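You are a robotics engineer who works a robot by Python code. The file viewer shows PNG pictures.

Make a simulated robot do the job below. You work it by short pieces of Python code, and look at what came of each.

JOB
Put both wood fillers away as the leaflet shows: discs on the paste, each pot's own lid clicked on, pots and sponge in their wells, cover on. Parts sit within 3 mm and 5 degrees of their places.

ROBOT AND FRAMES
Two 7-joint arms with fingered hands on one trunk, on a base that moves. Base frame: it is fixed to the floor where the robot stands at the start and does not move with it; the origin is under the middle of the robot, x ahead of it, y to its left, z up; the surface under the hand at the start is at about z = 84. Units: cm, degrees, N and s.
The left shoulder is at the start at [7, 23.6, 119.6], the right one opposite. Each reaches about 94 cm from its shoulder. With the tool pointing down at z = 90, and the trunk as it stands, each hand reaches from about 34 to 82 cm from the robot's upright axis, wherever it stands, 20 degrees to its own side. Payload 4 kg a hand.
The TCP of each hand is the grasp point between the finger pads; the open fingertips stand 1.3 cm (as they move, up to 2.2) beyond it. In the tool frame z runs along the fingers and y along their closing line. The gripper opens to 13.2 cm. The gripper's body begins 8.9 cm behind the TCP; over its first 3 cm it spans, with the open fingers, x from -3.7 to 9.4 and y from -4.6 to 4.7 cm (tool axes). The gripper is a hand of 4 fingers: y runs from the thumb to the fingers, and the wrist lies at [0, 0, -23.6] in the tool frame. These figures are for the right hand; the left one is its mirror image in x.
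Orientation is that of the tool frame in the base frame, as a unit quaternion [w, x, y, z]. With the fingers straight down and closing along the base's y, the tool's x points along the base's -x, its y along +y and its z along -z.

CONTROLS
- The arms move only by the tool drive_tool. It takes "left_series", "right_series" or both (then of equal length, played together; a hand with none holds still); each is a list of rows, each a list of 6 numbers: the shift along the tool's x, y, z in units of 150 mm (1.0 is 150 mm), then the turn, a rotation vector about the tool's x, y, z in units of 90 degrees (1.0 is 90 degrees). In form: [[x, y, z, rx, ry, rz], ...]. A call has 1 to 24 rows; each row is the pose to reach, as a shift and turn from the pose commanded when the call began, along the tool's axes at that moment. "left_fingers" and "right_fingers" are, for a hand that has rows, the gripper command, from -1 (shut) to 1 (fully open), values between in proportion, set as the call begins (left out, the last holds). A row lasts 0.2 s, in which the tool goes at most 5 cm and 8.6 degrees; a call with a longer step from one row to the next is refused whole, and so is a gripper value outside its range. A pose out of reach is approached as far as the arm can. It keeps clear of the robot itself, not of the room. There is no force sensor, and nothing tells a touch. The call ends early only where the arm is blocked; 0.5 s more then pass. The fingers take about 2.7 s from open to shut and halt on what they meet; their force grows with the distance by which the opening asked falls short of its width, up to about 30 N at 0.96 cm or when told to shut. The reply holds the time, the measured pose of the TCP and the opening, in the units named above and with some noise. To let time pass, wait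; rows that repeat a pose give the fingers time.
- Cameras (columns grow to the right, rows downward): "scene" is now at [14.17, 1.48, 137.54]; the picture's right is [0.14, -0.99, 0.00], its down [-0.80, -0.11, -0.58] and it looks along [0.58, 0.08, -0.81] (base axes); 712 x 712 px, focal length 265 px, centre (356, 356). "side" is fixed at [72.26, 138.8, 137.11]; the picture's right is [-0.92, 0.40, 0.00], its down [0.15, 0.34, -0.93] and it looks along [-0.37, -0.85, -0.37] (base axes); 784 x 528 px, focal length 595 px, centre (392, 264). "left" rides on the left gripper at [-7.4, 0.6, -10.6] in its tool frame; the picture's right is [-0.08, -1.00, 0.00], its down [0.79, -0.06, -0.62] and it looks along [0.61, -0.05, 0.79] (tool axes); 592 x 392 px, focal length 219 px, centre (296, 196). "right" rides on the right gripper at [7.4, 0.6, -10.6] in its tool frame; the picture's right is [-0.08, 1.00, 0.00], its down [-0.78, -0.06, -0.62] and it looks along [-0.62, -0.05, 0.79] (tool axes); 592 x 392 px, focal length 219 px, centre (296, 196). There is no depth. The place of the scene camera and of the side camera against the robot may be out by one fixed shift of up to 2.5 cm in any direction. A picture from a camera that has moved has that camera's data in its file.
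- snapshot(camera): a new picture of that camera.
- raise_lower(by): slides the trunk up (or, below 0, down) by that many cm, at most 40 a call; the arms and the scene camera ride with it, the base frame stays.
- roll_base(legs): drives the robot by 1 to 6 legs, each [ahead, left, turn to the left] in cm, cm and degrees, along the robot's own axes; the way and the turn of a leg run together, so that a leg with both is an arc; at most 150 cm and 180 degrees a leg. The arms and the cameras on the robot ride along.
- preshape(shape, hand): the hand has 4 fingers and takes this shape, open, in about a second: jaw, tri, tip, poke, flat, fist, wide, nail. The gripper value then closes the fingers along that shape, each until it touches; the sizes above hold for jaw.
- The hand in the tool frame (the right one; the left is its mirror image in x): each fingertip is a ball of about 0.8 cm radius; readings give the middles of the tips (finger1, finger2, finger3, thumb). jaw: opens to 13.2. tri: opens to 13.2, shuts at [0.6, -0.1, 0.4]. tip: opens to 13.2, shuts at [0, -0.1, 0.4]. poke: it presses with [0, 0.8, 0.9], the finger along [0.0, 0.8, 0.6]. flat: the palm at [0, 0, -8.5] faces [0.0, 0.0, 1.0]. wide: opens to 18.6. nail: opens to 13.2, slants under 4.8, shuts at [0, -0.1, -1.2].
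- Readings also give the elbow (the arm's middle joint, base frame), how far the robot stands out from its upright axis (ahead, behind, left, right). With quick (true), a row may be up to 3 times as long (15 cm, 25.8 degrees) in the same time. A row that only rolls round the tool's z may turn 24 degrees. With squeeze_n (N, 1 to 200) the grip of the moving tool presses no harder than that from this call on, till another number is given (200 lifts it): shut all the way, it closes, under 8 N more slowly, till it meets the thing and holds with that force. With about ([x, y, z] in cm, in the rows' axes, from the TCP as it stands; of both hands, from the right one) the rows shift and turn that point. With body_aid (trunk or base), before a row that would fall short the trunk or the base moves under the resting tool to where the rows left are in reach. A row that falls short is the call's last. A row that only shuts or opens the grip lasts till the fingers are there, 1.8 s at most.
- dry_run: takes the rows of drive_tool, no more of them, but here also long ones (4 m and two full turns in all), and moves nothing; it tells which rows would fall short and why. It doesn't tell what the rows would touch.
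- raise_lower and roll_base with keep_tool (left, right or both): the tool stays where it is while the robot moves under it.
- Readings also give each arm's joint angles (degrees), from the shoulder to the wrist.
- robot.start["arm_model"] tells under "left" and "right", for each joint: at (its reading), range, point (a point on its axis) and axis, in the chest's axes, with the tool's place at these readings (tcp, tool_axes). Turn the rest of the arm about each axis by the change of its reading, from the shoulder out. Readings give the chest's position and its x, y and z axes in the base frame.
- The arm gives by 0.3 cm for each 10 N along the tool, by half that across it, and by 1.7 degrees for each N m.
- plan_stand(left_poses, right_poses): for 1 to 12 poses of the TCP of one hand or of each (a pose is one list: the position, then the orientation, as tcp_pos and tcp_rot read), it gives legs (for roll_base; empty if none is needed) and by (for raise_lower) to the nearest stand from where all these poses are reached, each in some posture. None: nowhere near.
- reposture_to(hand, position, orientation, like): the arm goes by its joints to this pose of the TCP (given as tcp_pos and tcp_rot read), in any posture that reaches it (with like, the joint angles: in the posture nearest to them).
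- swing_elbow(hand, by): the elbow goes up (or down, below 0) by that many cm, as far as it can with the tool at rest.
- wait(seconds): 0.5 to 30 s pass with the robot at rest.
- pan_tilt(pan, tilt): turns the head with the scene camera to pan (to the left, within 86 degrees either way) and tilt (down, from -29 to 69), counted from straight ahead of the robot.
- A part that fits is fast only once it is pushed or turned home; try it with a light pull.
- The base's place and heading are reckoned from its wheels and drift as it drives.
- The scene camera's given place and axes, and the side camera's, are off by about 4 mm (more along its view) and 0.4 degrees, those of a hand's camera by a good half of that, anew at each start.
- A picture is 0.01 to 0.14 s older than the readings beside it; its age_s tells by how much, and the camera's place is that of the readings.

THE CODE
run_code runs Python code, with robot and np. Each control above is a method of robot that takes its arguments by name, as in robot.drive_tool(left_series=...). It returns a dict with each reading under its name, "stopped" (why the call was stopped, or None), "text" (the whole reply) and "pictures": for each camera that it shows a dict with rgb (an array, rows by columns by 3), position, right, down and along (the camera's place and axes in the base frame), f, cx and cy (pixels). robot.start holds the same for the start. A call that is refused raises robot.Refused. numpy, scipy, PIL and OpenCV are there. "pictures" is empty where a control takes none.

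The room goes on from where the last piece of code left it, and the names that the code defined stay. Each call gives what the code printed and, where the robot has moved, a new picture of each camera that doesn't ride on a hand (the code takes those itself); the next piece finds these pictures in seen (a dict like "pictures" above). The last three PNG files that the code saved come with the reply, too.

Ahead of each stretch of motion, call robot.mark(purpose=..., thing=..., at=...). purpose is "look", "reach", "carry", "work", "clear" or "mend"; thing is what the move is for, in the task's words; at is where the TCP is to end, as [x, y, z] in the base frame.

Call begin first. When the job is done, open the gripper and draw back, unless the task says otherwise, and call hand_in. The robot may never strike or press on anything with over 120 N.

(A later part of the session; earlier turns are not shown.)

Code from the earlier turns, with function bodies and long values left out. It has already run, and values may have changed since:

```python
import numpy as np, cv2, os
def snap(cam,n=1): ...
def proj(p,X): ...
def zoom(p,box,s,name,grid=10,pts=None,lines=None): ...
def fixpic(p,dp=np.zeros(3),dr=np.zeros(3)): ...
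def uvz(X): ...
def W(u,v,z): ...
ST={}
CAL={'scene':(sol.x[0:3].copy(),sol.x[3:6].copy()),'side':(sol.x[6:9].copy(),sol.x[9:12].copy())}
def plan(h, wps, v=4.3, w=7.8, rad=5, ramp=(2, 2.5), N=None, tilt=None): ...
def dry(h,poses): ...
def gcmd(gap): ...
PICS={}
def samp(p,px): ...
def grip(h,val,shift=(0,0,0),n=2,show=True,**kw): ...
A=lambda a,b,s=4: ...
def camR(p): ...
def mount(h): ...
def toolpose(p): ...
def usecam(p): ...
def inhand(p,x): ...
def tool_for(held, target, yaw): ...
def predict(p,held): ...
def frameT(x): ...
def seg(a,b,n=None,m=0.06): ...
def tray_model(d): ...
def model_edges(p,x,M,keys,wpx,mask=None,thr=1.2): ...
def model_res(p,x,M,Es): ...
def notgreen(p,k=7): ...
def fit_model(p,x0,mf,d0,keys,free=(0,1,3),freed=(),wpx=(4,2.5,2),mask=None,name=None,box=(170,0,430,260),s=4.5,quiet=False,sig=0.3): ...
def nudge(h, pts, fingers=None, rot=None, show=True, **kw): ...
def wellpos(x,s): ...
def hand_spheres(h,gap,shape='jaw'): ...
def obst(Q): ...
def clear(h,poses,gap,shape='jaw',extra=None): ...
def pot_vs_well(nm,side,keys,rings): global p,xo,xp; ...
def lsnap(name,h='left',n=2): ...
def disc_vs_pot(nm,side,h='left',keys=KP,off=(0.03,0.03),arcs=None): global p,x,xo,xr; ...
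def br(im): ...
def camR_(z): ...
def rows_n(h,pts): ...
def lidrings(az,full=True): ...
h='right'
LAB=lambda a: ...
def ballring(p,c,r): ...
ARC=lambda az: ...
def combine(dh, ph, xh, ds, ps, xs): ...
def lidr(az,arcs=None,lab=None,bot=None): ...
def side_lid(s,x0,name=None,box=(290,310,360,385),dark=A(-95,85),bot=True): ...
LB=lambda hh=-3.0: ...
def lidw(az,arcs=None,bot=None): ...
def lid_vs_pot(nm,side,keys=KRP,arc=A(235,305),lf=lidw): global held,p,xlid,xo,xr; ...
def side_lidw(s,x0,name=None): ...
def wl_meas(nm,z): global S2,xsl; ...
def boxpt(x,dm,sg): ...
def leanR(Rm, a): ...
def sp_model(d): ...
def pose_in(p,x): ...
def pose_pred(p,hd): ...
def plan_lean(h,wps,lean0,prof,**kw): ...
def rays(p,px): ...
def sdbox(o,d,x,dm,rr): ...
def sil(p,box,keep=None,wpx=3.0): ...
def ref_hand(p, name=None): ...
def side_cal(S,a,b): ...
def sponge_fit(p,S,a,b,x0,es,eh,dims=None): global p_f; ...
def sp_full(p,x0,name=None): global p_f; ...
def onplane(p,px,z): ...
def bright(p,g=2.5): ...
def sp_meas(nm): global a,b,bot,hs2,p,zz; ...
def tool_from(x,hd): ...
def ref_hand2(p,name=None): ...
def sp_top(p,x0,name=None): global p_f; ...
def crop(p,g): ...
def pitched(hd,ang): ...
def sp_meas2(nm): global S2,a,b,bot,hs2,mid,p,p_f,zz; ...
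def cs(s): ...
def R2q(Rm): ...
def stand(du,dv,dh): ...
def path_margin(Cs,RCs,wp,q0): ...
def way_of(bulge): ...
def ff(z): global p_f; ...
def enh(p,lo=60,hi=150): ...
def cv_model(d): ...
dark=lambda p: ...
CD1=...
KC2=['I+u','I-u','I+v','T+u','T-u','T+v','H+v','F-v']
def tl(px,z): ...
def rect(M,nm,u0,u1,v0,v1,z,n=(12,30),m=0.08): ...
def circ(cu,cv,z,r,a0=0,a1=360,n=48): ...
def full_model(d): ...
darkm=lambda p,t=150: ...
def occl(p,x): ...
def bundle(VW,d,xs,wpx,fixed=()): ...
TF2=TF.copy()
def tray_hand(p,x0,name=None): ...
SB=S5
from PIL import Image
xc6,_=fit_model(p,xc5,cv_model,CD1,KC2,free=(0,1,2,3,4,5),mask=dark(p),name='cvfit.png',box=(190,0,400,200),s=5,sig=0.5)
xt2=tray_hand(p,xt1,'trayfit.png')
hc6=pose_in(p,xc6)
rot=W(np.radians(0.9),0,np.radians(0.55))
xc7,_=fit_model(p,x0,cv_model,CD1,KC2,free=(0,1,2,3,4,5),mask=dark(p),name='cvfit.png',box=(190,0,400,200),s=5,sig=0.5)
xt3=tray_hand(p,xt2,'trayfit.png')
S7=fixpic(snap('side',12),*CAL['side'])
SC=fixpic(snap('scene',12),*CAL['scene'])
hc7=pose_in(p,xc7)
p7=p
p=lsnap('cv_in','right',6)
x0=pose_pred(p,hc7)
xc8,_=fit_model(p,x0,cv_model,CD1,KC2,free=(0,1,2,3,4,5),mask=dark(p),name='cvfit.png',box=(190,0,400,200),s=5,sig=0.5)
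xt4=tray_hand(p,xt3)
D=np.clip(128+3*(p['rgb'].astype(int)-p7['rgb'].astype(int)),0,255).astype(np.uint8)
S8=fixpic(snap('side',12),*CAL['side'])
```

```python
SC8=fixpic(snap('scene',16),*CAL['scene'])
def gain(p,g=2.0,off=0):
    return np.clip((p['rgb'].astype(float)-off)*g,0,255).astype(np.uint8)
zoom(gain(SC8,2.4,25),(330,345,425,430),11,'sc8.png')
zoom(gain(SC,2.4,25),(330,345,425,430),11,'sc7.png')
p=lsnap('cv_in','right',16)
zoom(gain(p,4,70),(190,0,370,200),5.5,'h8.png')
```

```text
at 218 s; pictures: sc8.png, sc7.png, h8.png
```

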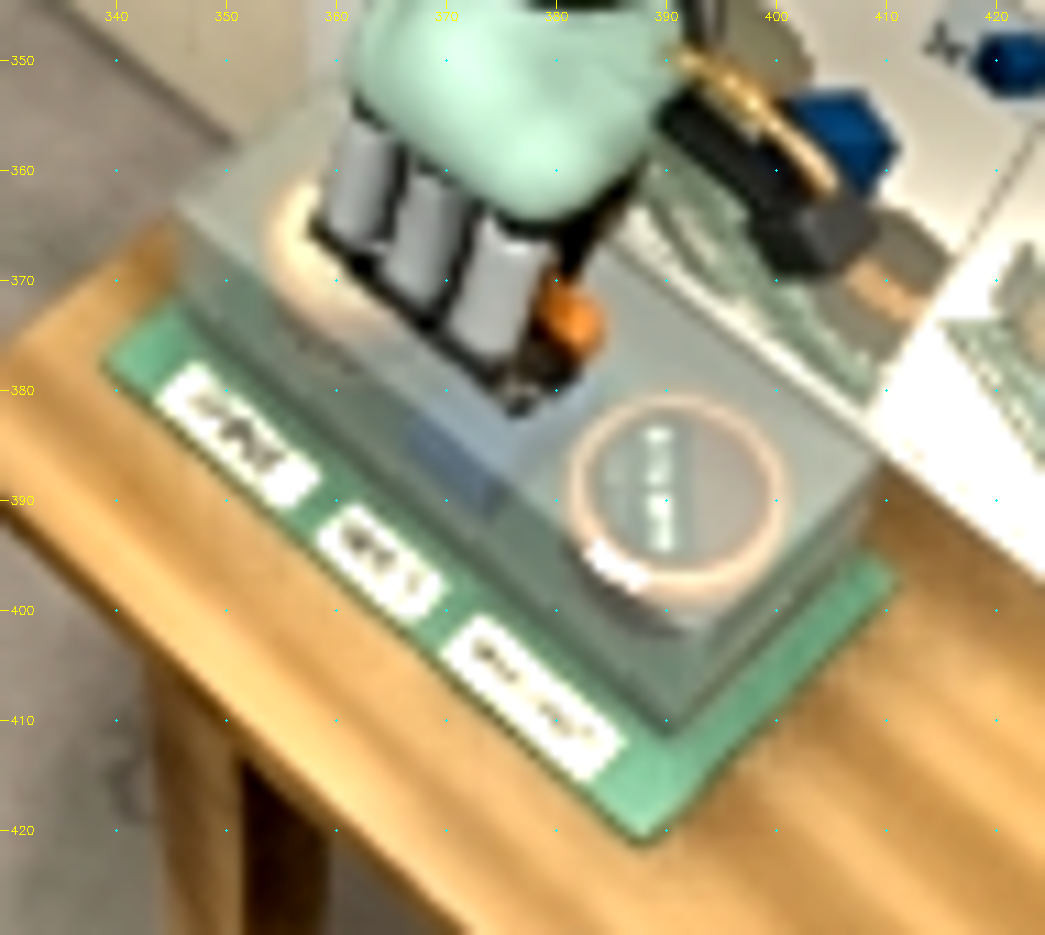

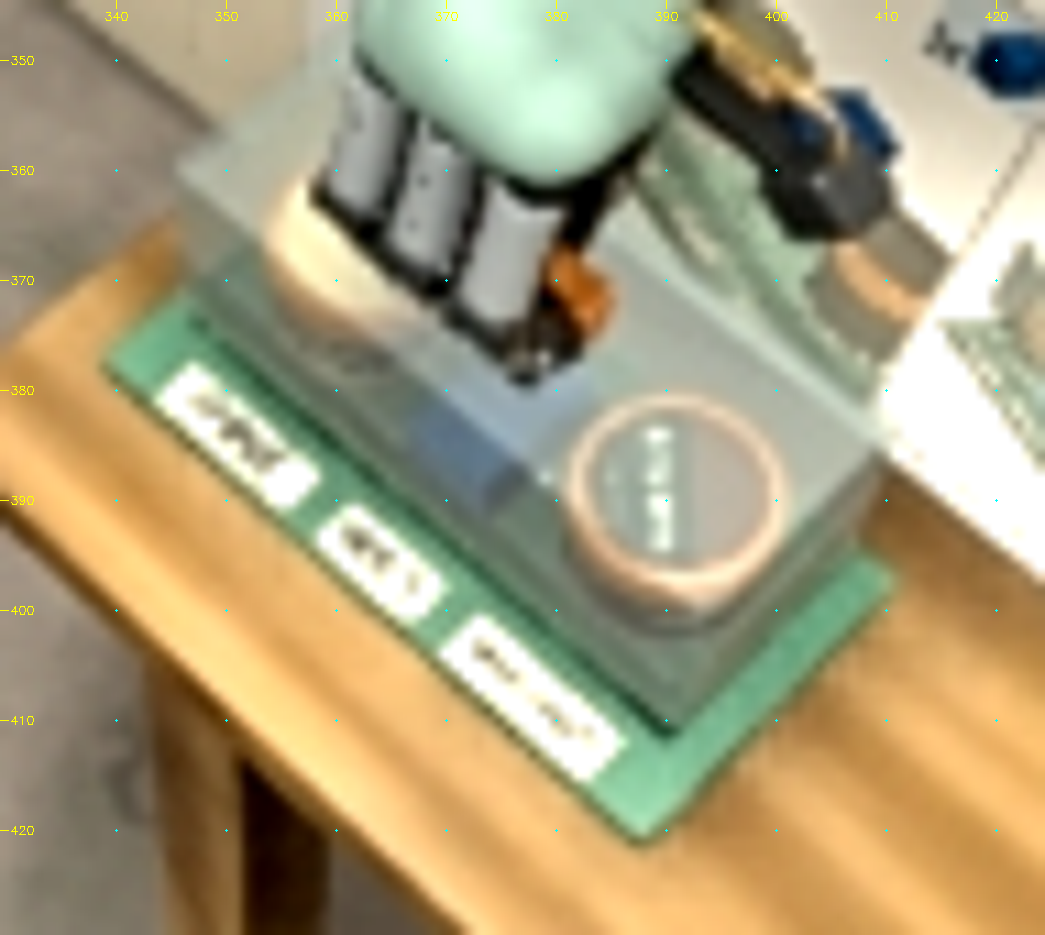

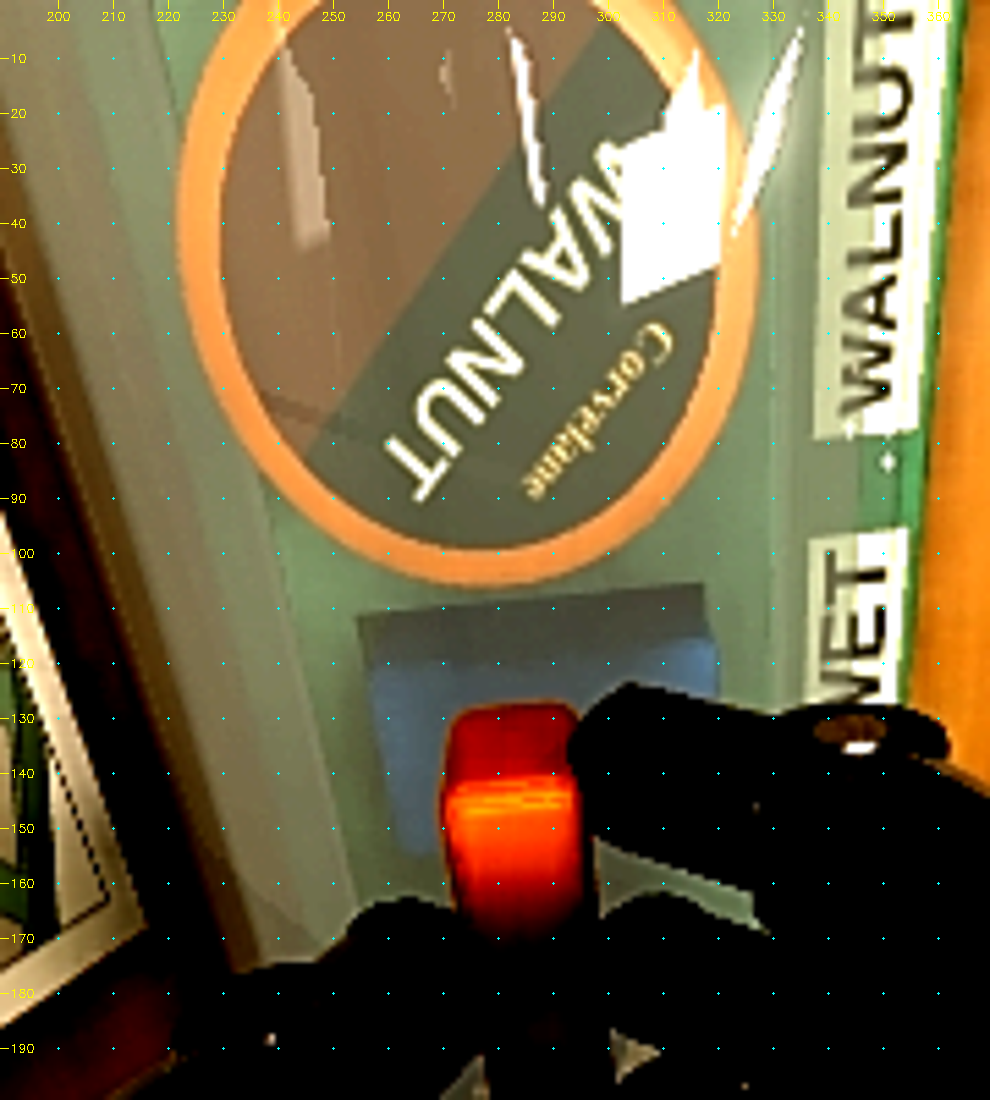

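```python
import matplotlib; matplotlib.use('Agg'); import matplotlib.pyplot as plt
def rectify(p,x,us,vs,z):
    o,Rm=frameT(x); G=np.stack(np.meshgrid(us,vs),-1).reshape(-1,2); X=o+np.c_[G,np.full(len(G),z)]@Rm.T
    return samp(p,proj(p,X).reshape(len(vs),len(us),2))
xt4b=tray_hand(p,xt4)
p8=p
fig,ax=plt.subplots(2,2,figsize=(14,10))
for j,(a_,b_) in enumerate([(-5.2,-2.8),(2.8,5.2)]):
    us=np.linspace(a_,b_,240)
    for i,(pp,xx) in enumerate([(p7,xt3),(p8,xt4b)]):
        for (v0,v1) in [(-8.3,-6.5),(-5,-3),(-3,-1),(-1,1),(1,3)]:
            im=rectify(pp,xx,us,np.linspace(v0,v1,30),0)
            ax[i,j].plot(us,im.mean(0).mean(1),label=str((v0,v1)))
        ax[i,j].legend(); ax[i,j].grid(); ax[i,j].axvline(np.sign(a_)*3.61,color='k'); ax[i,j].set_ylim(85,125)
plt.tight_layout(); plt.savefig('prof.png',dpi=80)
ims=[rectify(pp,xx,np.linspace(5.5,-5.5,440),np.linspace(-9,11,800),0) for pp,xx in [(p7,xt3),(p8,xt4b)]]
Image.fromarray(np.clip((np.concatenate(ims,1)-75)*5,0,255).astype(np.uint8)).save('rect.png')
```

```text
Traceback (most recent call last):
  File "code164", line 1, in <module>
    import matplotlib; matplotlib.use('Agg'); import matplotlib.pyplot as plt
    ^^^^^^^^^^^^^^^^^
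ModuleNotFoundError: No module named 'matplotlib'
at 218 s; pictures: none, as the robot has not moved
```

```python
def rectify(p,x,us,vs,z):
    o,Rm=frameT(x); G=np.stack(np.meshgrid(us,vs),-1).reshape(-1,2); X=o+np.c_[G,np.full(len(G),z)]@Rm.T
    return samp(p,proj(p,X).reshape(len(vs),len(us),2))
def plotc(xs,ys,yl,Wd=700,Hh=400,vl=(),step=0.2):
    im=np.full((Hh,Wd,3),255,np.uint8); cols=[(255,0,0),(0,150,0),(0,0,255),(200,120,0),(150,0,150),(0,150,150),(0,0,0)]
    X=lambda x:((x-xs[0])/(xs[-1]-xs[0])*(Wd-1)); Y=lambda y:(Hh-1-(y-yl[0])/(yl[1]-yl[0])*(Hh-1))
    for t in np.arange(np.ceil(xs[0]/step)*step,xs[-1],step):
        cv2.line(im,(int(X(t)),0),(int(X(t)),Hh),(220,220,220),1); cv2.putText(im,'%.1f'%t,(int(X(t))-12,Hh-4),0,0.4,(0,0,0),1)
    for t in vl: cv2.line(im,(int(X(t)),0),(int(X(t)),Hh),(0,0,0),1)
    for k,y in enumerate(ys): cv2.polylines(im,[np.c_[X(xs),Y(y)].astype(np.int32)],False,cols[k%7],1,cv2.LINE_AA)
    return im
xt4b=tray_hand(p,xt4)
p8=p
rows=[]
for i,(pp,xx) in enumerate([(p7,xt3),(p8,xt4b)]):
    rw=[]
    for j,(a_,b_) in enumerate([(-5.2,-2.8),(2.8,5.2)]):
        us=np.linspace(a_,b_,240)
        ys=[rectify(pp,xx,us,np.linspace(v0,v1,30),0).mean(0).mean(1) for (v0,v1) in [(-8.0,-6.5),(-5,-3),(-3,-1),(-1,1),(1,3)]]
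        rw.append(plotc(us,ys,(85,125),vl=[np.sign(a_)*3.61]))
    rows.append(np.concatenate(rw,1))
Image.fromarray(np.concatenate(rows,0)).save('prof.png')
ims=[rectify(pp,xx,np.linspace(5.5,-5.5,440),np.linspace(-9,11,800),0) for pp,xx in [(p7,xt3),(p8,xt4b)]]
Image.fromarray(np.clip((np.concatenate(ims,1)-75)*5,0,255).astype(np.uint8)).save('rect.png')
```

```text
pose [40.61 62.09 86.04] yaw,tilt [-0.04 -0.39 -0.41] dims  {'Cw': (33, -0.0, 0.03), 'Ls-v': (3, 0.04, 0.04), 'S-v': (14, -0.05, 0.09)}
at 218 s; pictures: prof.png, rect.png
```

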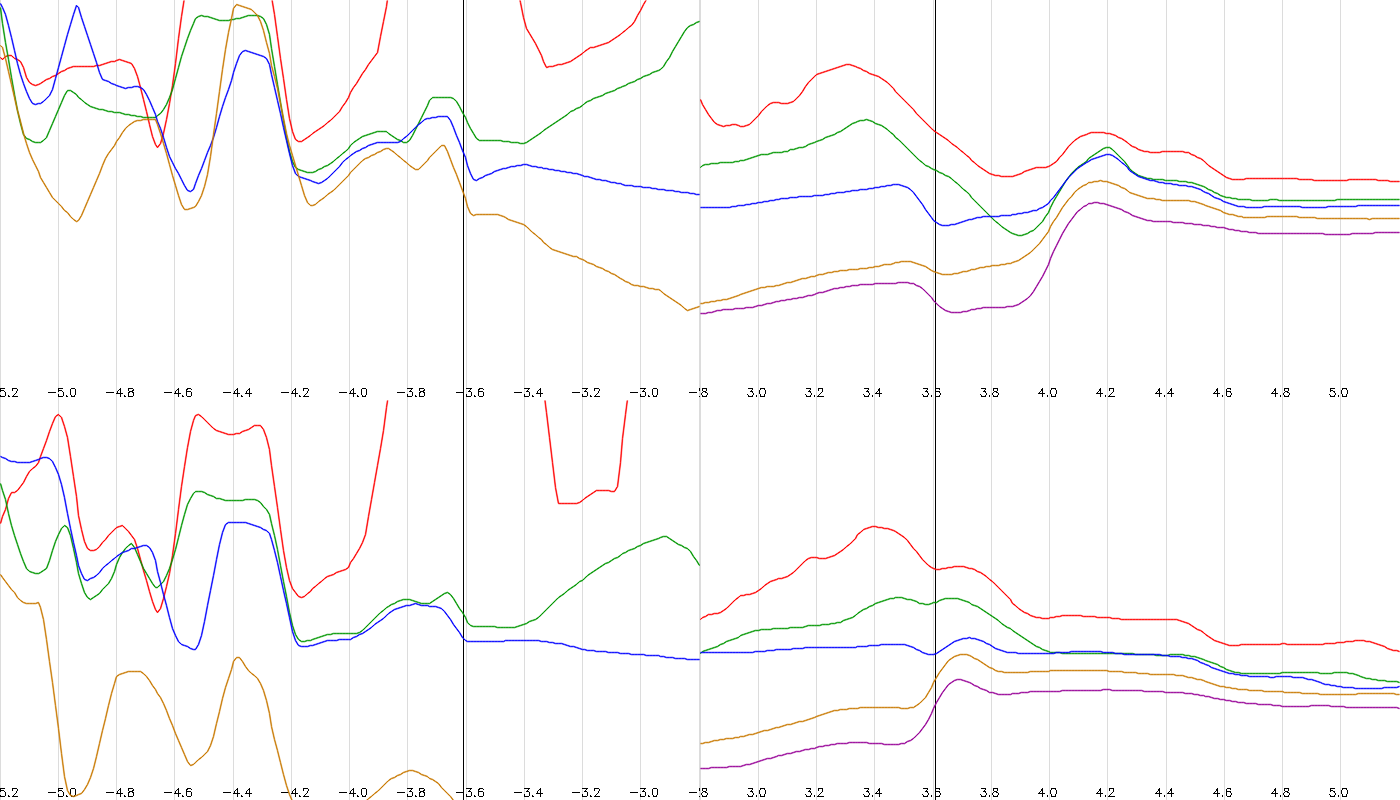

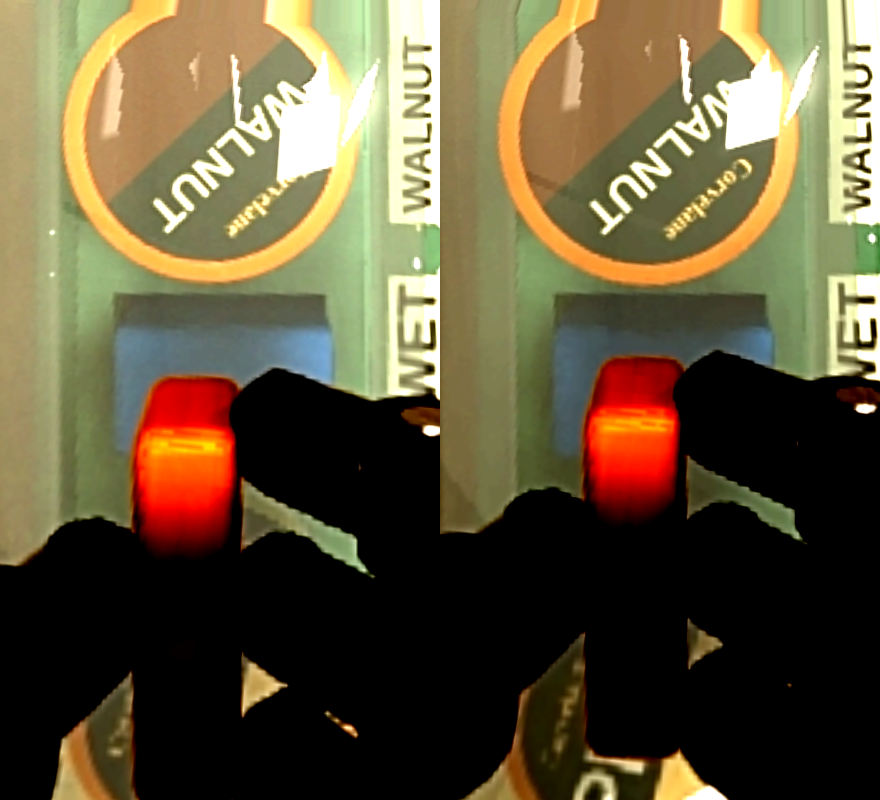

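```python
print([k for k in PICS if k.startswith('c')])
for nm in ['cv_over2','cv_low','cv_in']:
    q=PICS[nm]; print(nm, uvz(q['position']), uvz(q['along']), uvz(q['right']))
ks=[k for k in PICS if k.startswith('cv') or k.startswith('cov')]
ims=[cv2.putText(np.array(PICS[k]['rgb'][:300,150:450]).copy(),k,(5,290),0,0.6,(255,255,0),1) for k in ks]
while len(ims)%4: ims.append(np.zeros_like(ims[0]))
Image.fromarray(np.concatenate([np.concatenate(ims[i:i+4],1) for i in range(0,len(ims),4)],0)).save('all.png')
print(uvz(S8['position']))
```

```text
['cv_hover', 'cv_down', 'cv_shut', 'cv_lift', 'cv_over', 'cv_over2', 'cv_low', 'cv_in']
cv_over2 [ 39.99  55.18 110.49] [ 0.04  0.61 -0.79] [-1.    0.09  0.02]
cv_low [ 39.7   54.89 106.21] [ 0.04  0.62 -0.79] [-1.    0.09  0.02]
cv_in [ 39.74  54.88 104.8 ] [ 0.04  0.62 -0.78] [-1.    0.09  0.02]
[ 50.37 147.29 135.39]
at 218 s; pictures: all.png
```

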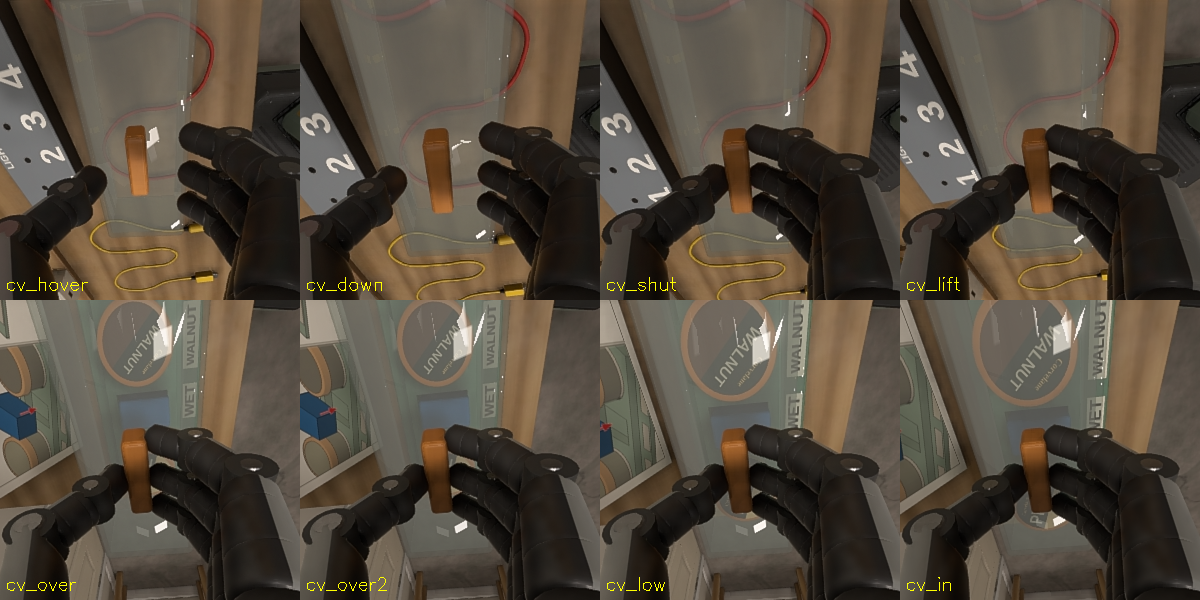

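```python
xtS,_=fit_model(SC8,np.r_[40.45,62.12,85.95,0,0,0],full_model,TF2,['P-u','P-v','Cw','Lw-u','Lw-v','Lw+v','Lp-u','Lp+v','Lp-v','Ls-u','Ls-v','Ls+v'],free=(0,1,3),wpx=(2,1.5,1.2),name='scT.png',box=(330,345,425,430),s=11)
rows=[]
vs=np.linspace(-12,-7,200)
ys=[rectify(pp,xtS,np.linspace(-3,3,40),vs,0).mean(1)[:,c] for pp in (SC,SC8) for c in (0,1,2)]
rows.append(plotc(vs,ys,(20,130),Wd=1200,vl=[-9.43]))
vs=np.linspace(-11.5,-8.2,200)
ys=[rectify(pp,xtS+np.r_[0,0,zz,0,0,0],np.linspace(0.5,3.3,40),vs,0).mean(1)[:,c] for pp,zz in ((SC,7.8),(SC8,6.7)) for c in (0,1,2)]
rows.append(plotc(vs,ys,(50,130),Wd=1200,vl=[-9.7]))
vs=np.linspace(8.2,11.5,200)
ys=[rectify(pp,xtS+np.r_[0,0,zz,0,0,0],np.linspace(-3.3,0,40),vs,0).mean(1)[:,c] for pp,zz in ((SC,7.6),(SC8,6.0)) for c in (0,1,2)]
rows.append(plotc(vs,ys,(70,120),Wd=1200,vl=[9.7]))
Image.fromarray(np.concatenate(rows,0)).save('prof.png')
```

```text
pose [40.24 62.1  85.95] yaw,tilt [-0.25  0.    0.  ] dims  {'P-u': (40, -0.34, 0.35), 'P-v': (24, -0.16, 0.17), 'Cw': (48, -0.16, 0.21), 'Lw-u': (12, 0.16, 0.16), 'Lw-v': (4, 0.22, 0.22), 'Lw+v': (4, 0.11, 0.11), 'Lp-u': (12, 0.34, 0.34), 'Lp+v': (4, -0.08, 0.08), 'Lp-v': (4, 0.22, 0.22), 'Ls-u': (10, 0.28, 0.28), 'Ls-v': (4, 0.31, 0.31), 'Ls+v': (4, 0.21, 0.21)}
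at 218 s; pictures: scT.png, prof.png
```

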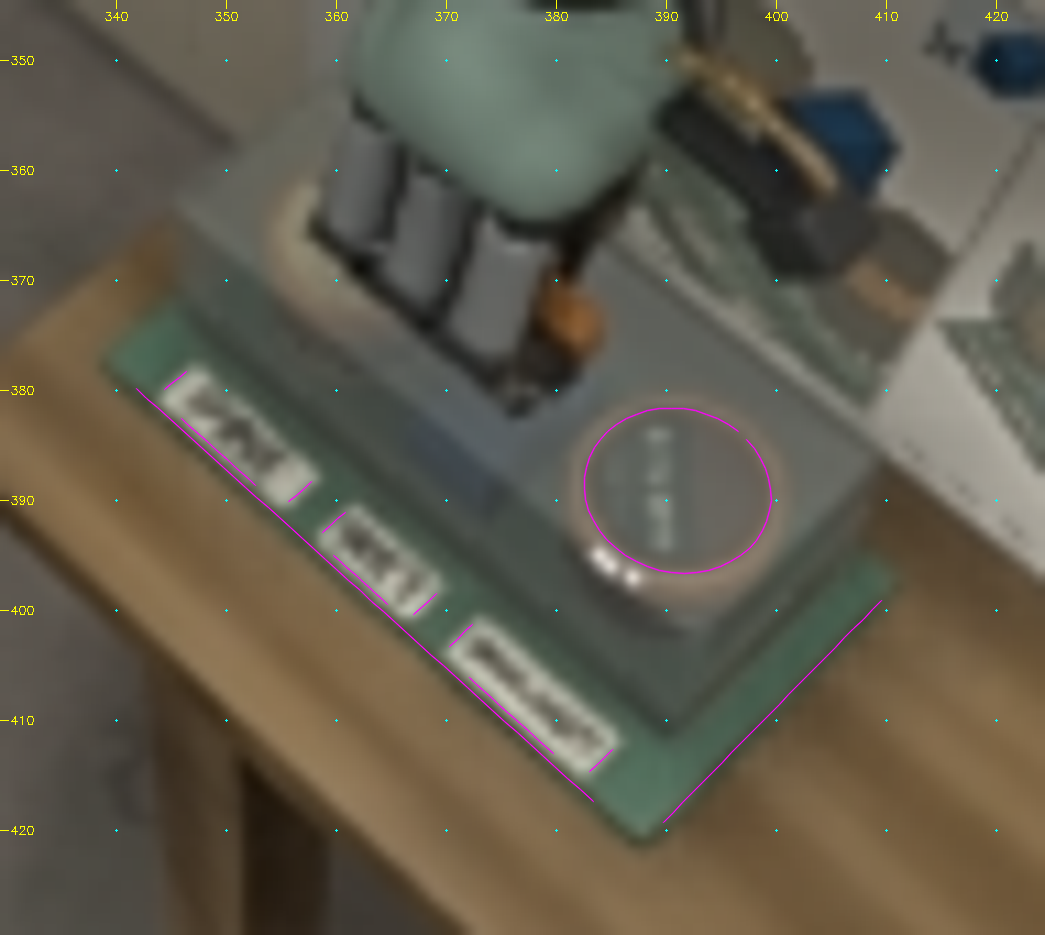

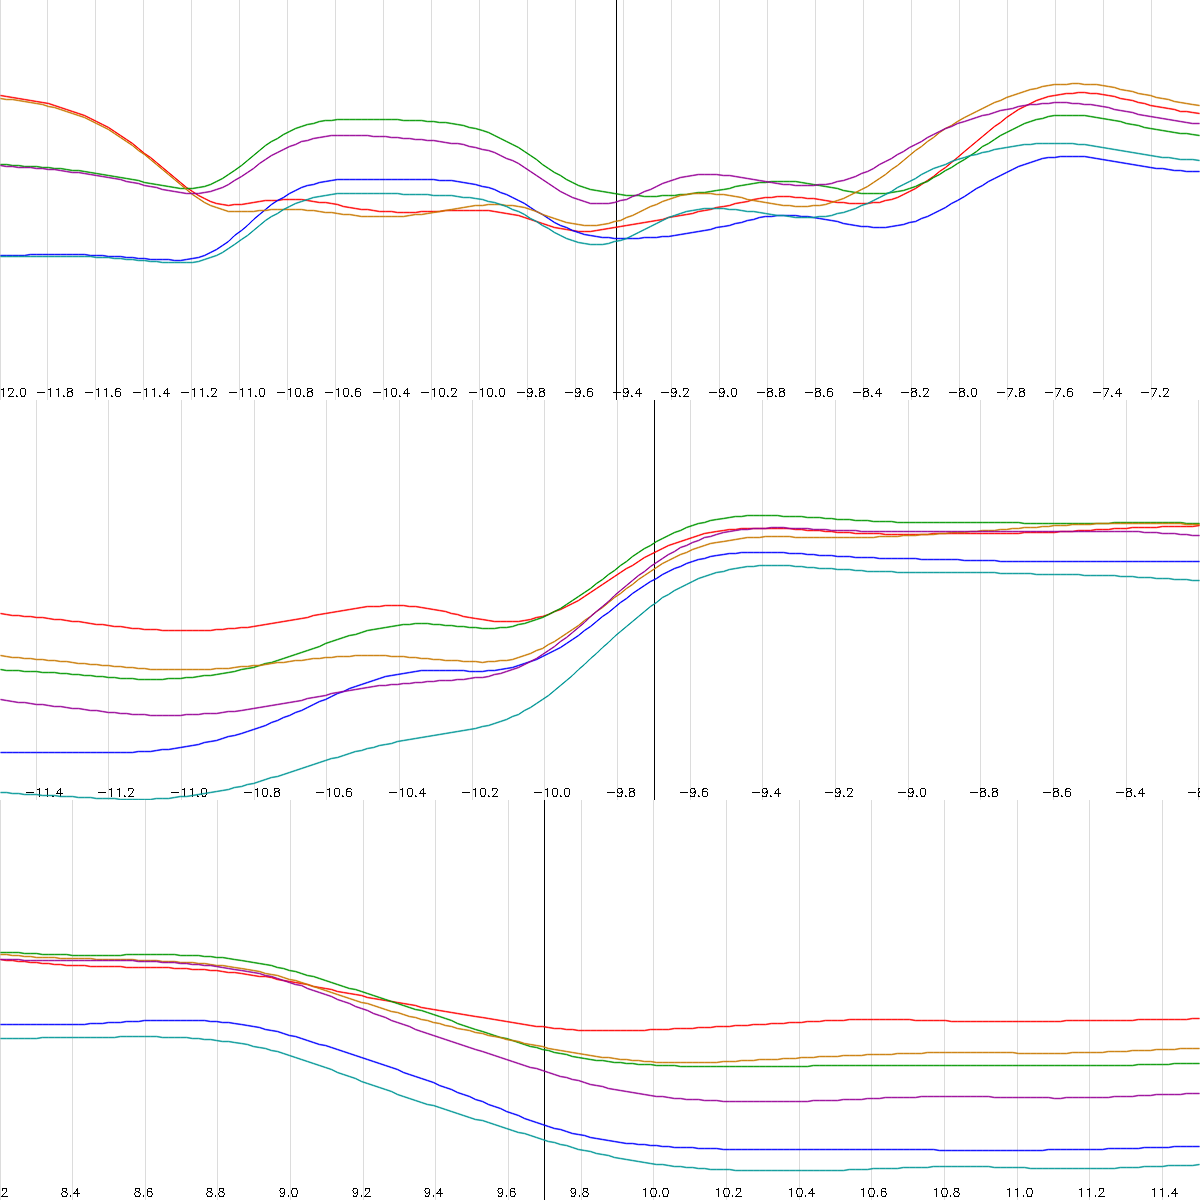

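```python
hc8=pose_in(p8,xc8)
r=nudge(h,[(0.02,-0.1,-0.12),(0.04,-0.2,-0.3),(0.04,-0.2,-0.45),(0.04,-0.2,-0.55)],rot=W(np.radians(1.6),0,0))
p=lsnap('cv_seat','right',12)
x0=pose_pred(p,hc8); print('pred',x0[:3],np.degrees(x0[3:]))
xc9,_=fit_model(p,x0,cv_model,CD1,['T+u','T-u','T+v','H+v','F-v'],free=(0,1,2,3,4,5),mask=dark(p),sig=0.5)
xt5=tray_hand(p,xt4b)
print(uvz(ST[h]['p']), uvz(toolpose(p)[0]), uvz(p['along']), uvz(p8['along']))
D=np.clip(128+3*(p['rgb'].astype(int)-p8['rgb'].astype(int)),0,255).astype(np.uint8)
zoom(D,(180,0,420,280),4,'diff.png',grid=0)
S9=fixpic(snap('side',12),*CAL['side']); SC9=fixpic(snap('scene',16),*CAL['scene'])
zoom(gain(S9,1.8,10),(280,320,380,405),11,'sd.png')
zoom(gain(SC9,2.4,25),(330,345,425,430),11,'sc9.png')
```

```text
t 218.7 stopped None base [-0.26, 27.51, 28.6] chest z 143.08
  right uvz [40.27 62.14 93.54] yaw 89.6 tilt [-1.29  2.18] gap 0.88 q [  81.    3. -112.   64.  -64.    2.   12.] 
     tips [[2.34, 0.99, 0.4], [0.0, 1.0, 0.52], [-2.26, 1.18, 0.55], [0.01, -1.65, 0.36]]
pred [40.45 61.99 85.03] [-0.04 -0.75 -0.18]
pose [40.37 61.98 84.97] yaw,tilt [ 0.46  0.55 -0.01] dims  {'T+u': (25, -0.02, 0.16), 'T-u': (16, 0.14, 0.38), 'T+v': (20, -0.01, 0.22), 'F-v': (5, -0.03, 0.05)}
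pose [40.47 62.13 86.03] yaw,tilt [ 0.08 -0.36 -0.25] dims  {'Cw': (33, 0.0, 0.05), 'Lw+v': (2, -0.21, 0.21), 'Ls-v': (3, 0.02, 0.07), 'S-v': (14, -0.02, 0.21)}
[40.27 62.14 93.54] [40.19 62.06 93.62] [ 0.03  0.64 -0.76] [ 0.04  0.62 -0.78]
at 219 s; pictures: scene, side, diff.png, sd.png, sc9.png
```

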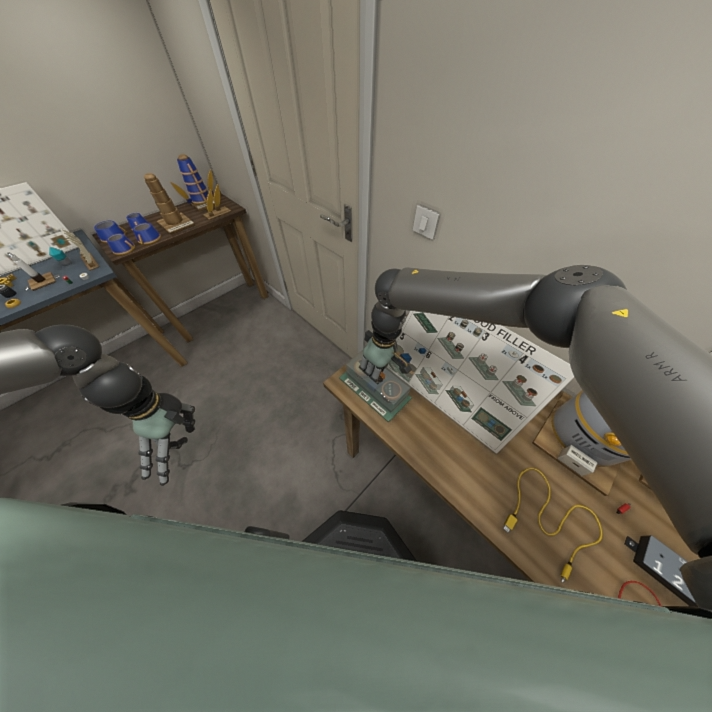

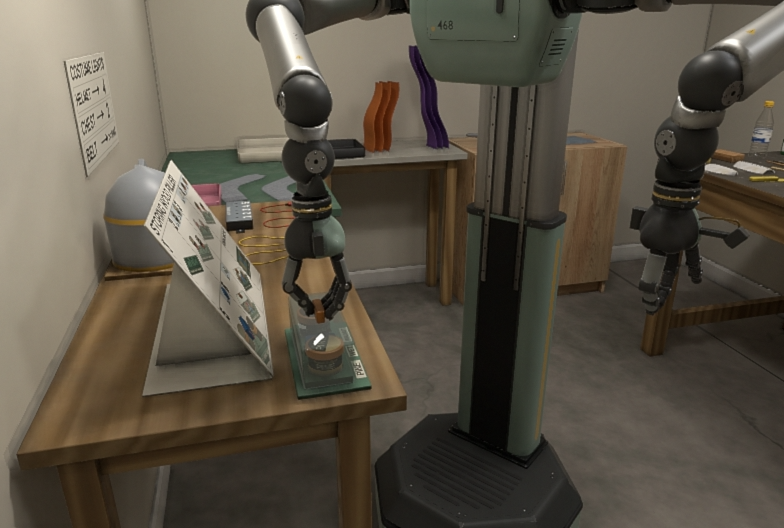

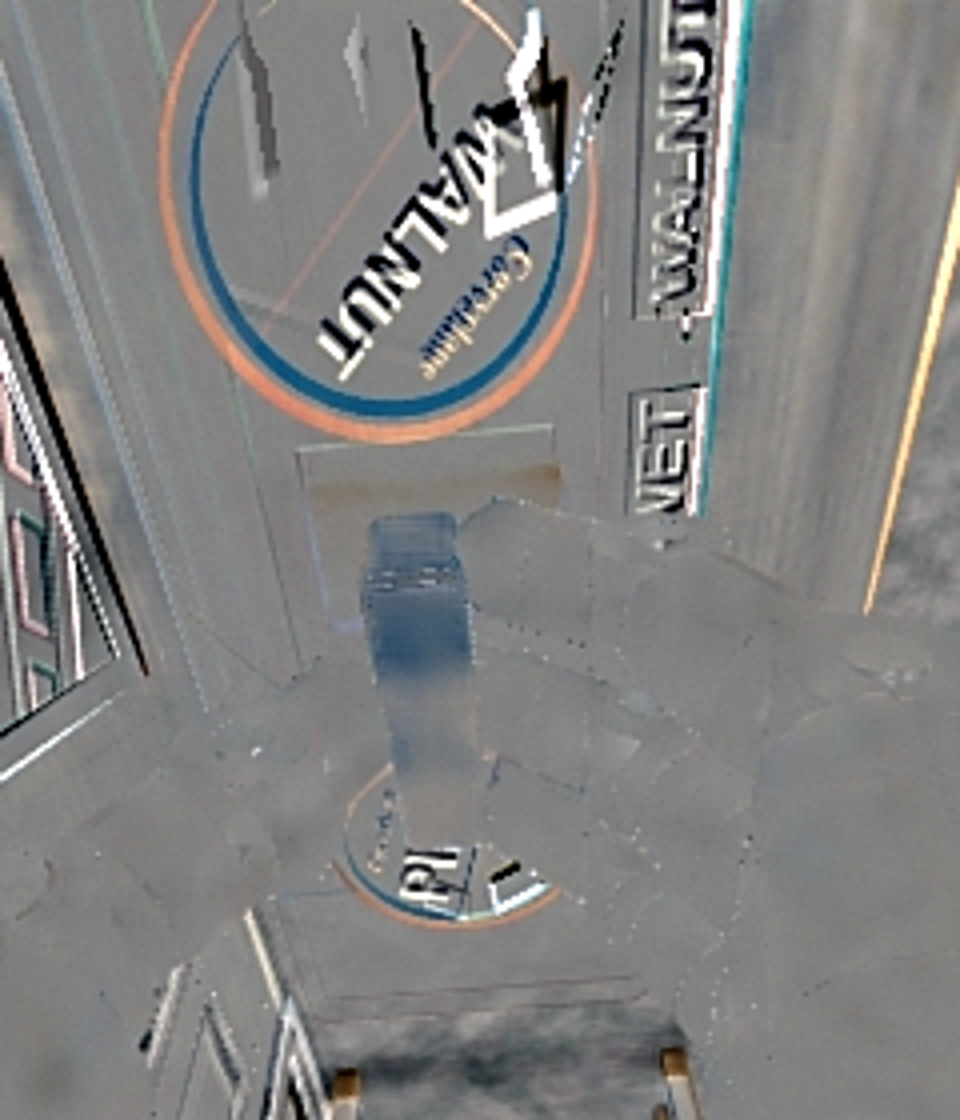

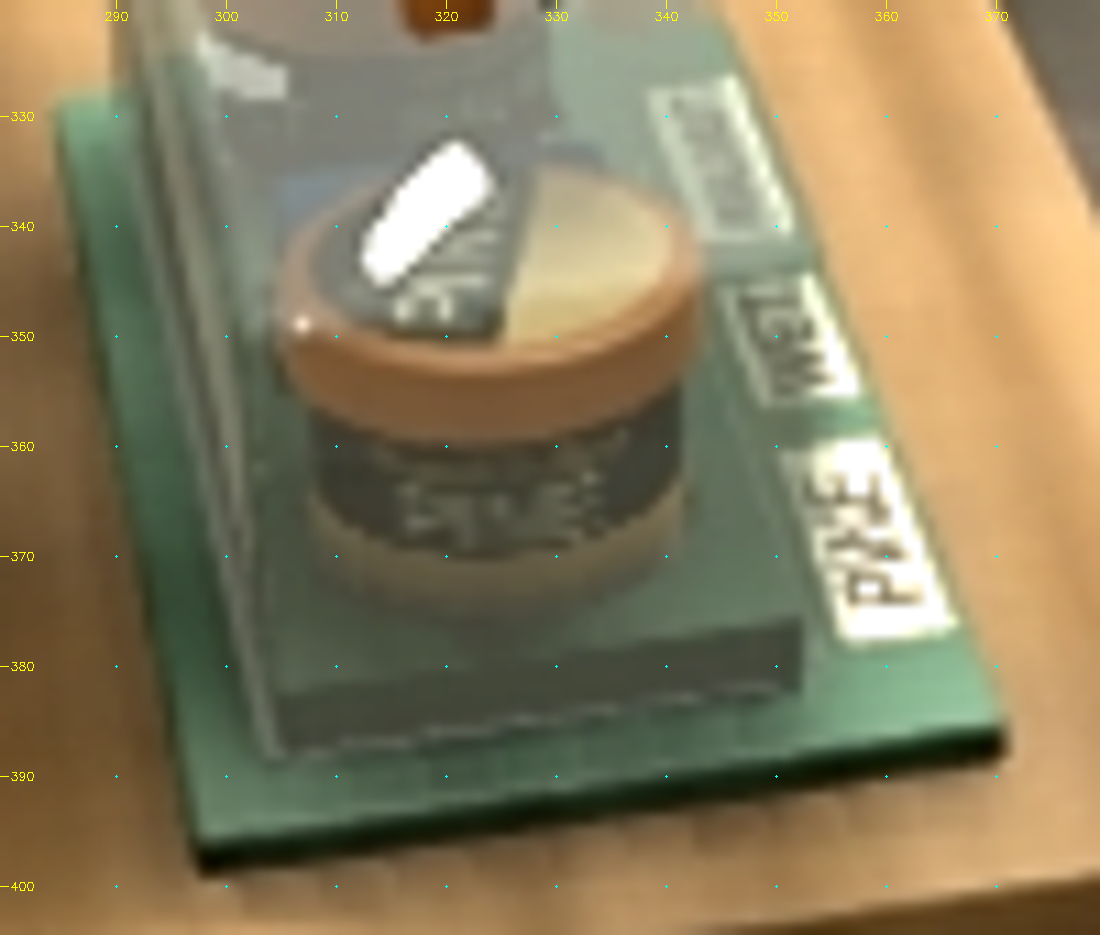

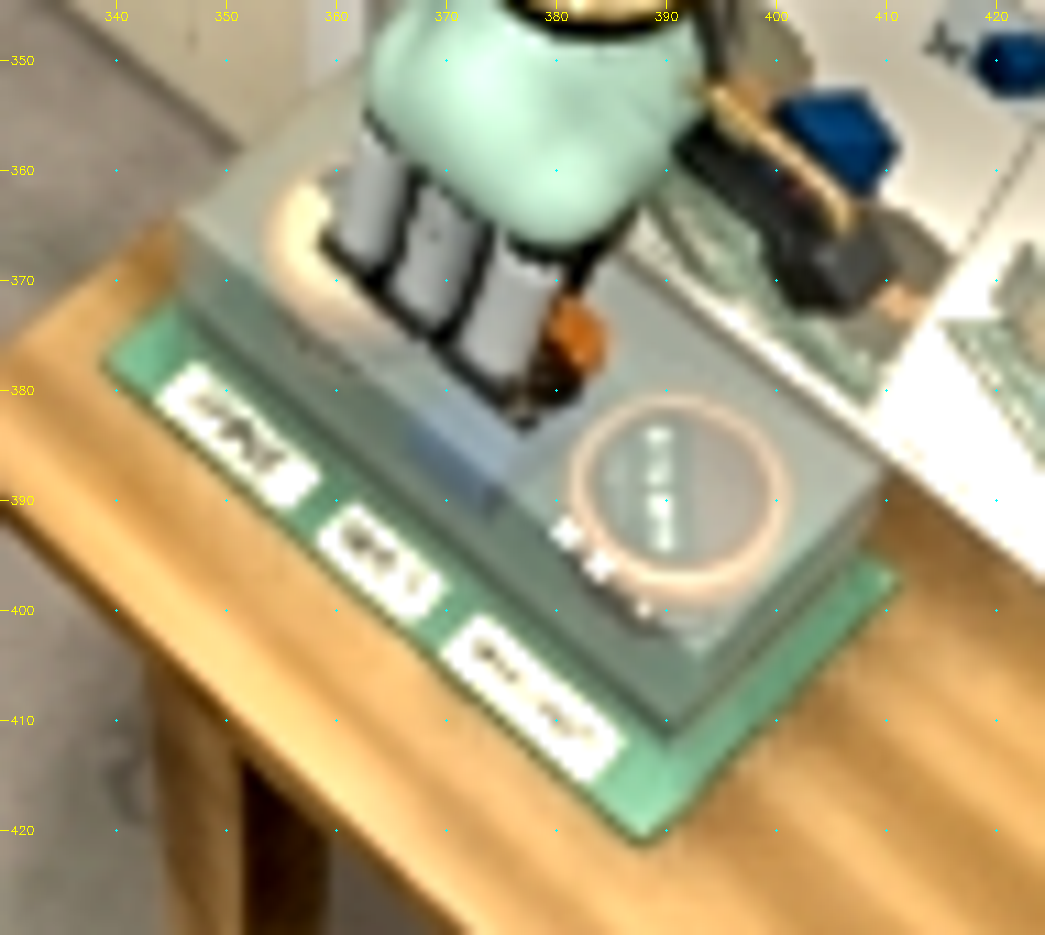

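```python
p9=p
r=nudge(h,[(0.02,0.0,-0.15),(0.03,0.02,-0.28)])
p=lsnap('cv_seat2','right',12)
xt6=tray_hand(p,xt5)
print(uvz(toolpose(p)[0])-xt6[:3], uvz(toolpose(p9)[0])-xt5[:3])
D=np.clip(128+3*(p['rgb'].astype(int)-p9['rgb'].astype(int)),0,255).astype(np.uint8)
zoom(D,(180,0,420,280),4,'diff.png',grid=0)
S10=fixpic(snap('side',12),*CAL['side'])
zoom(gain(S10,1.8,10),(280,320,380,405),11,'sd.png')
```

```text
t 219.4 stopped None base [-0.26, 27.51, 28.6] chest z 143.12
  right uvz [40.35 62.12 93.53] yaw 89.5 tilt [-1.29  2.18] gap 0.89 q [  81.    2. -112.   64.  -63.    2.   11.] 
     tips [[2.34, 0.99, 0.4], [0.0, 1.0, 0.52], [-2.26, 1.18, 0.55], [0.01, -1.65, 0.36]]
pose [40.4  62.07 85.97] yaw,tilt [-0.02 -0.36 -0.24] dims  {'Cw': (31, 0.0, 0.05), 'Lw+v': (1, -0.4, 0.4), 'Ls-v': (3, 0.05, 0.08), 'S-v': (14, -0.06, 0.21)}
[-0.21 -0.    7.42] [-0.28 -0.06  7.59]
at 219 s; pictures: scene, side, diff.png, sd.png
```

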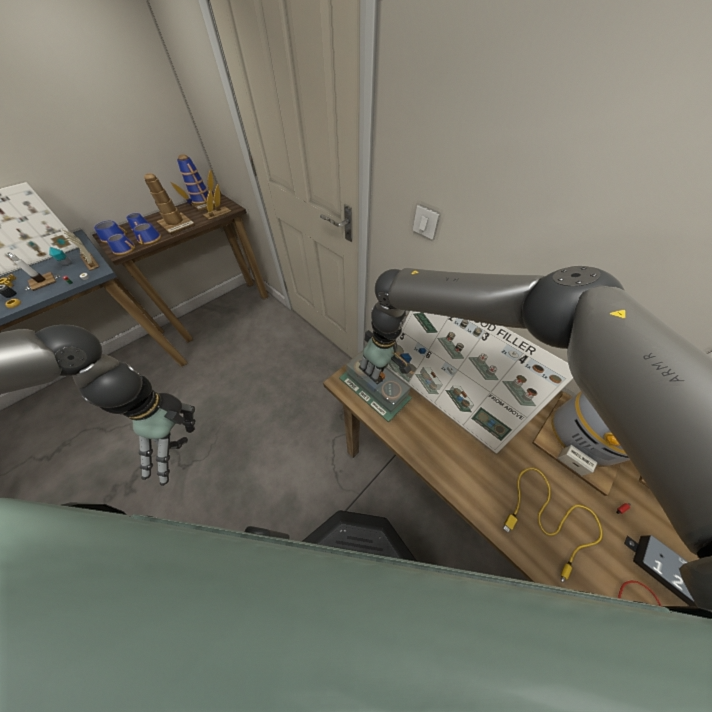

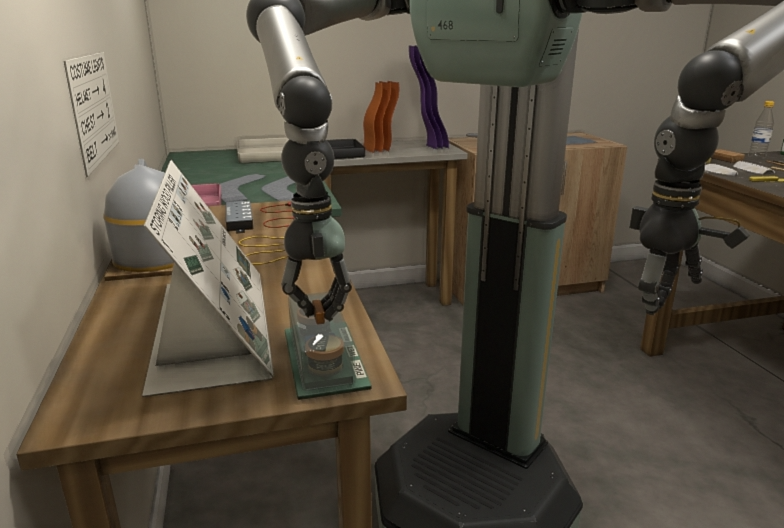

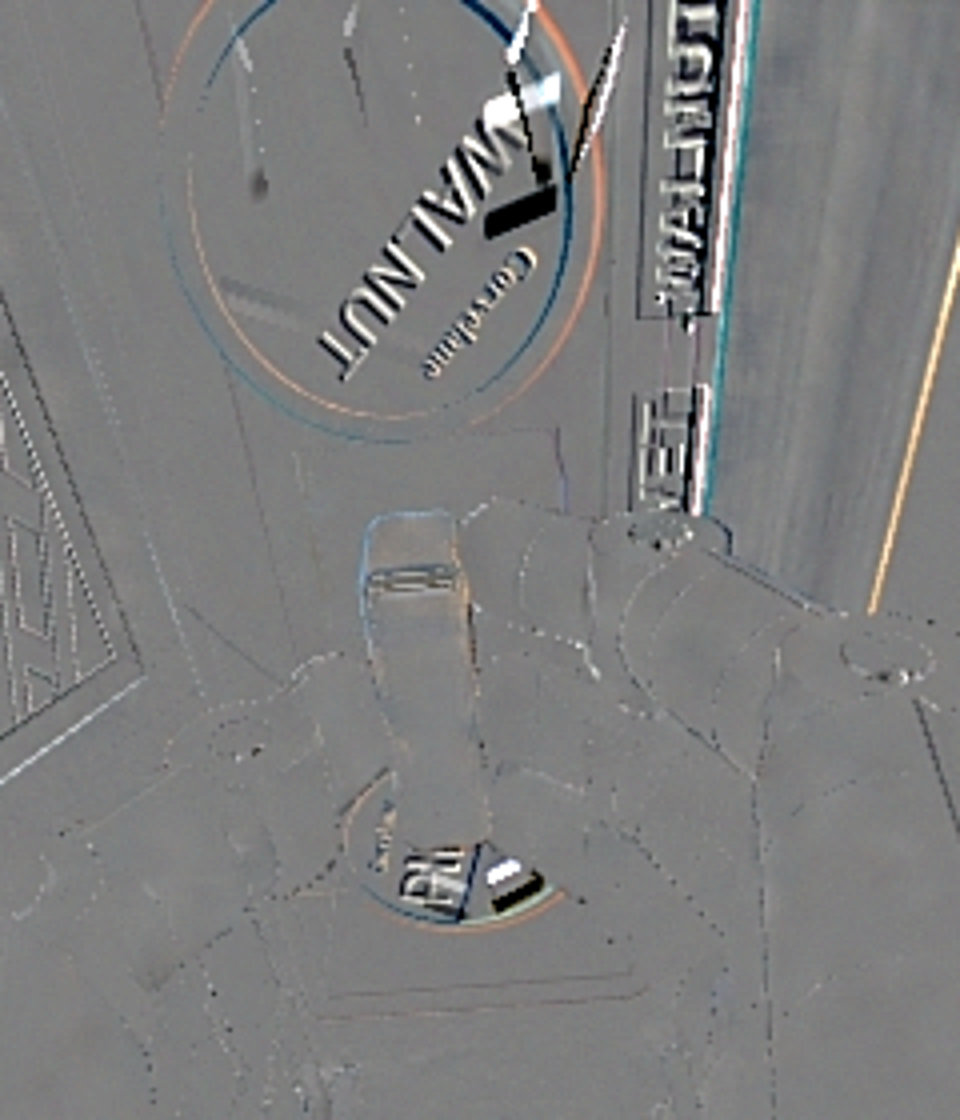

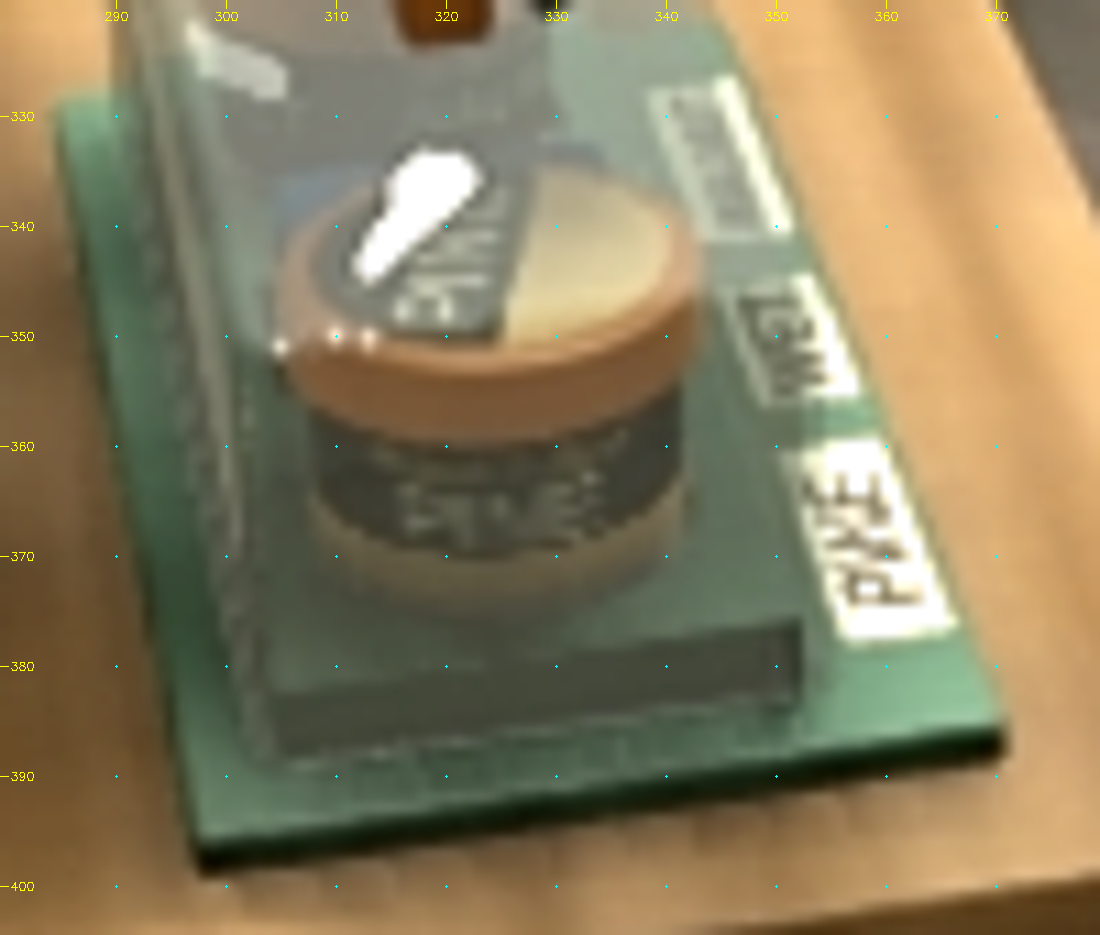

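```python
p10=p
pl=plan(h,[(40.2,62.1,101,89.5),(27,50,107,89.5)],rad=5)
print(len(pl),dry(h,pl)[:200]); clear(h,pl[2:],8.0)
robot.mark(purpose='clear',thing='cover',at=list(W(27,50,107)))
r=grip(h,gcmd(4.2),shift=(0,0,0.15),n=5)
p=lsnap('cv_open','right',8)
zoom(p,(180,0,420,280),4,'h.png',grid=0)
S11=fixpic(snap('side',12),*CAL['side'])
zoom(gain(S11,1.8,10),(280,290,380,405),9,'sd.png')
```

```text
9 every row is in reach
{'leaflet': (10.5, 0, 4), 'prop': (14.7, 0, 6), 'wall': (33.1, 3, 23), 'helmet': (45.0, 0, 23), 'plate': (53.2, 0, 23)} min joint margin 16
t 220.8 stopped None base [-0.26, 27.5, 28.6] chest z 143.12
  right uvz [40.26 62.03 93.51] yaw 89.5 tilt [-1.29  2.18] gap 4.13 q [  81.    2. -112.   64.  -63.    2.   11.] 
     tips [[2.24, 2.74, 0.55], [0.01, 2.81, 0.5], [-2.3, 2.8, 0.58], [-0.01, -3.11, 0.32]]
at 221 s; pictures: scene, side, h.png, sd.png
```

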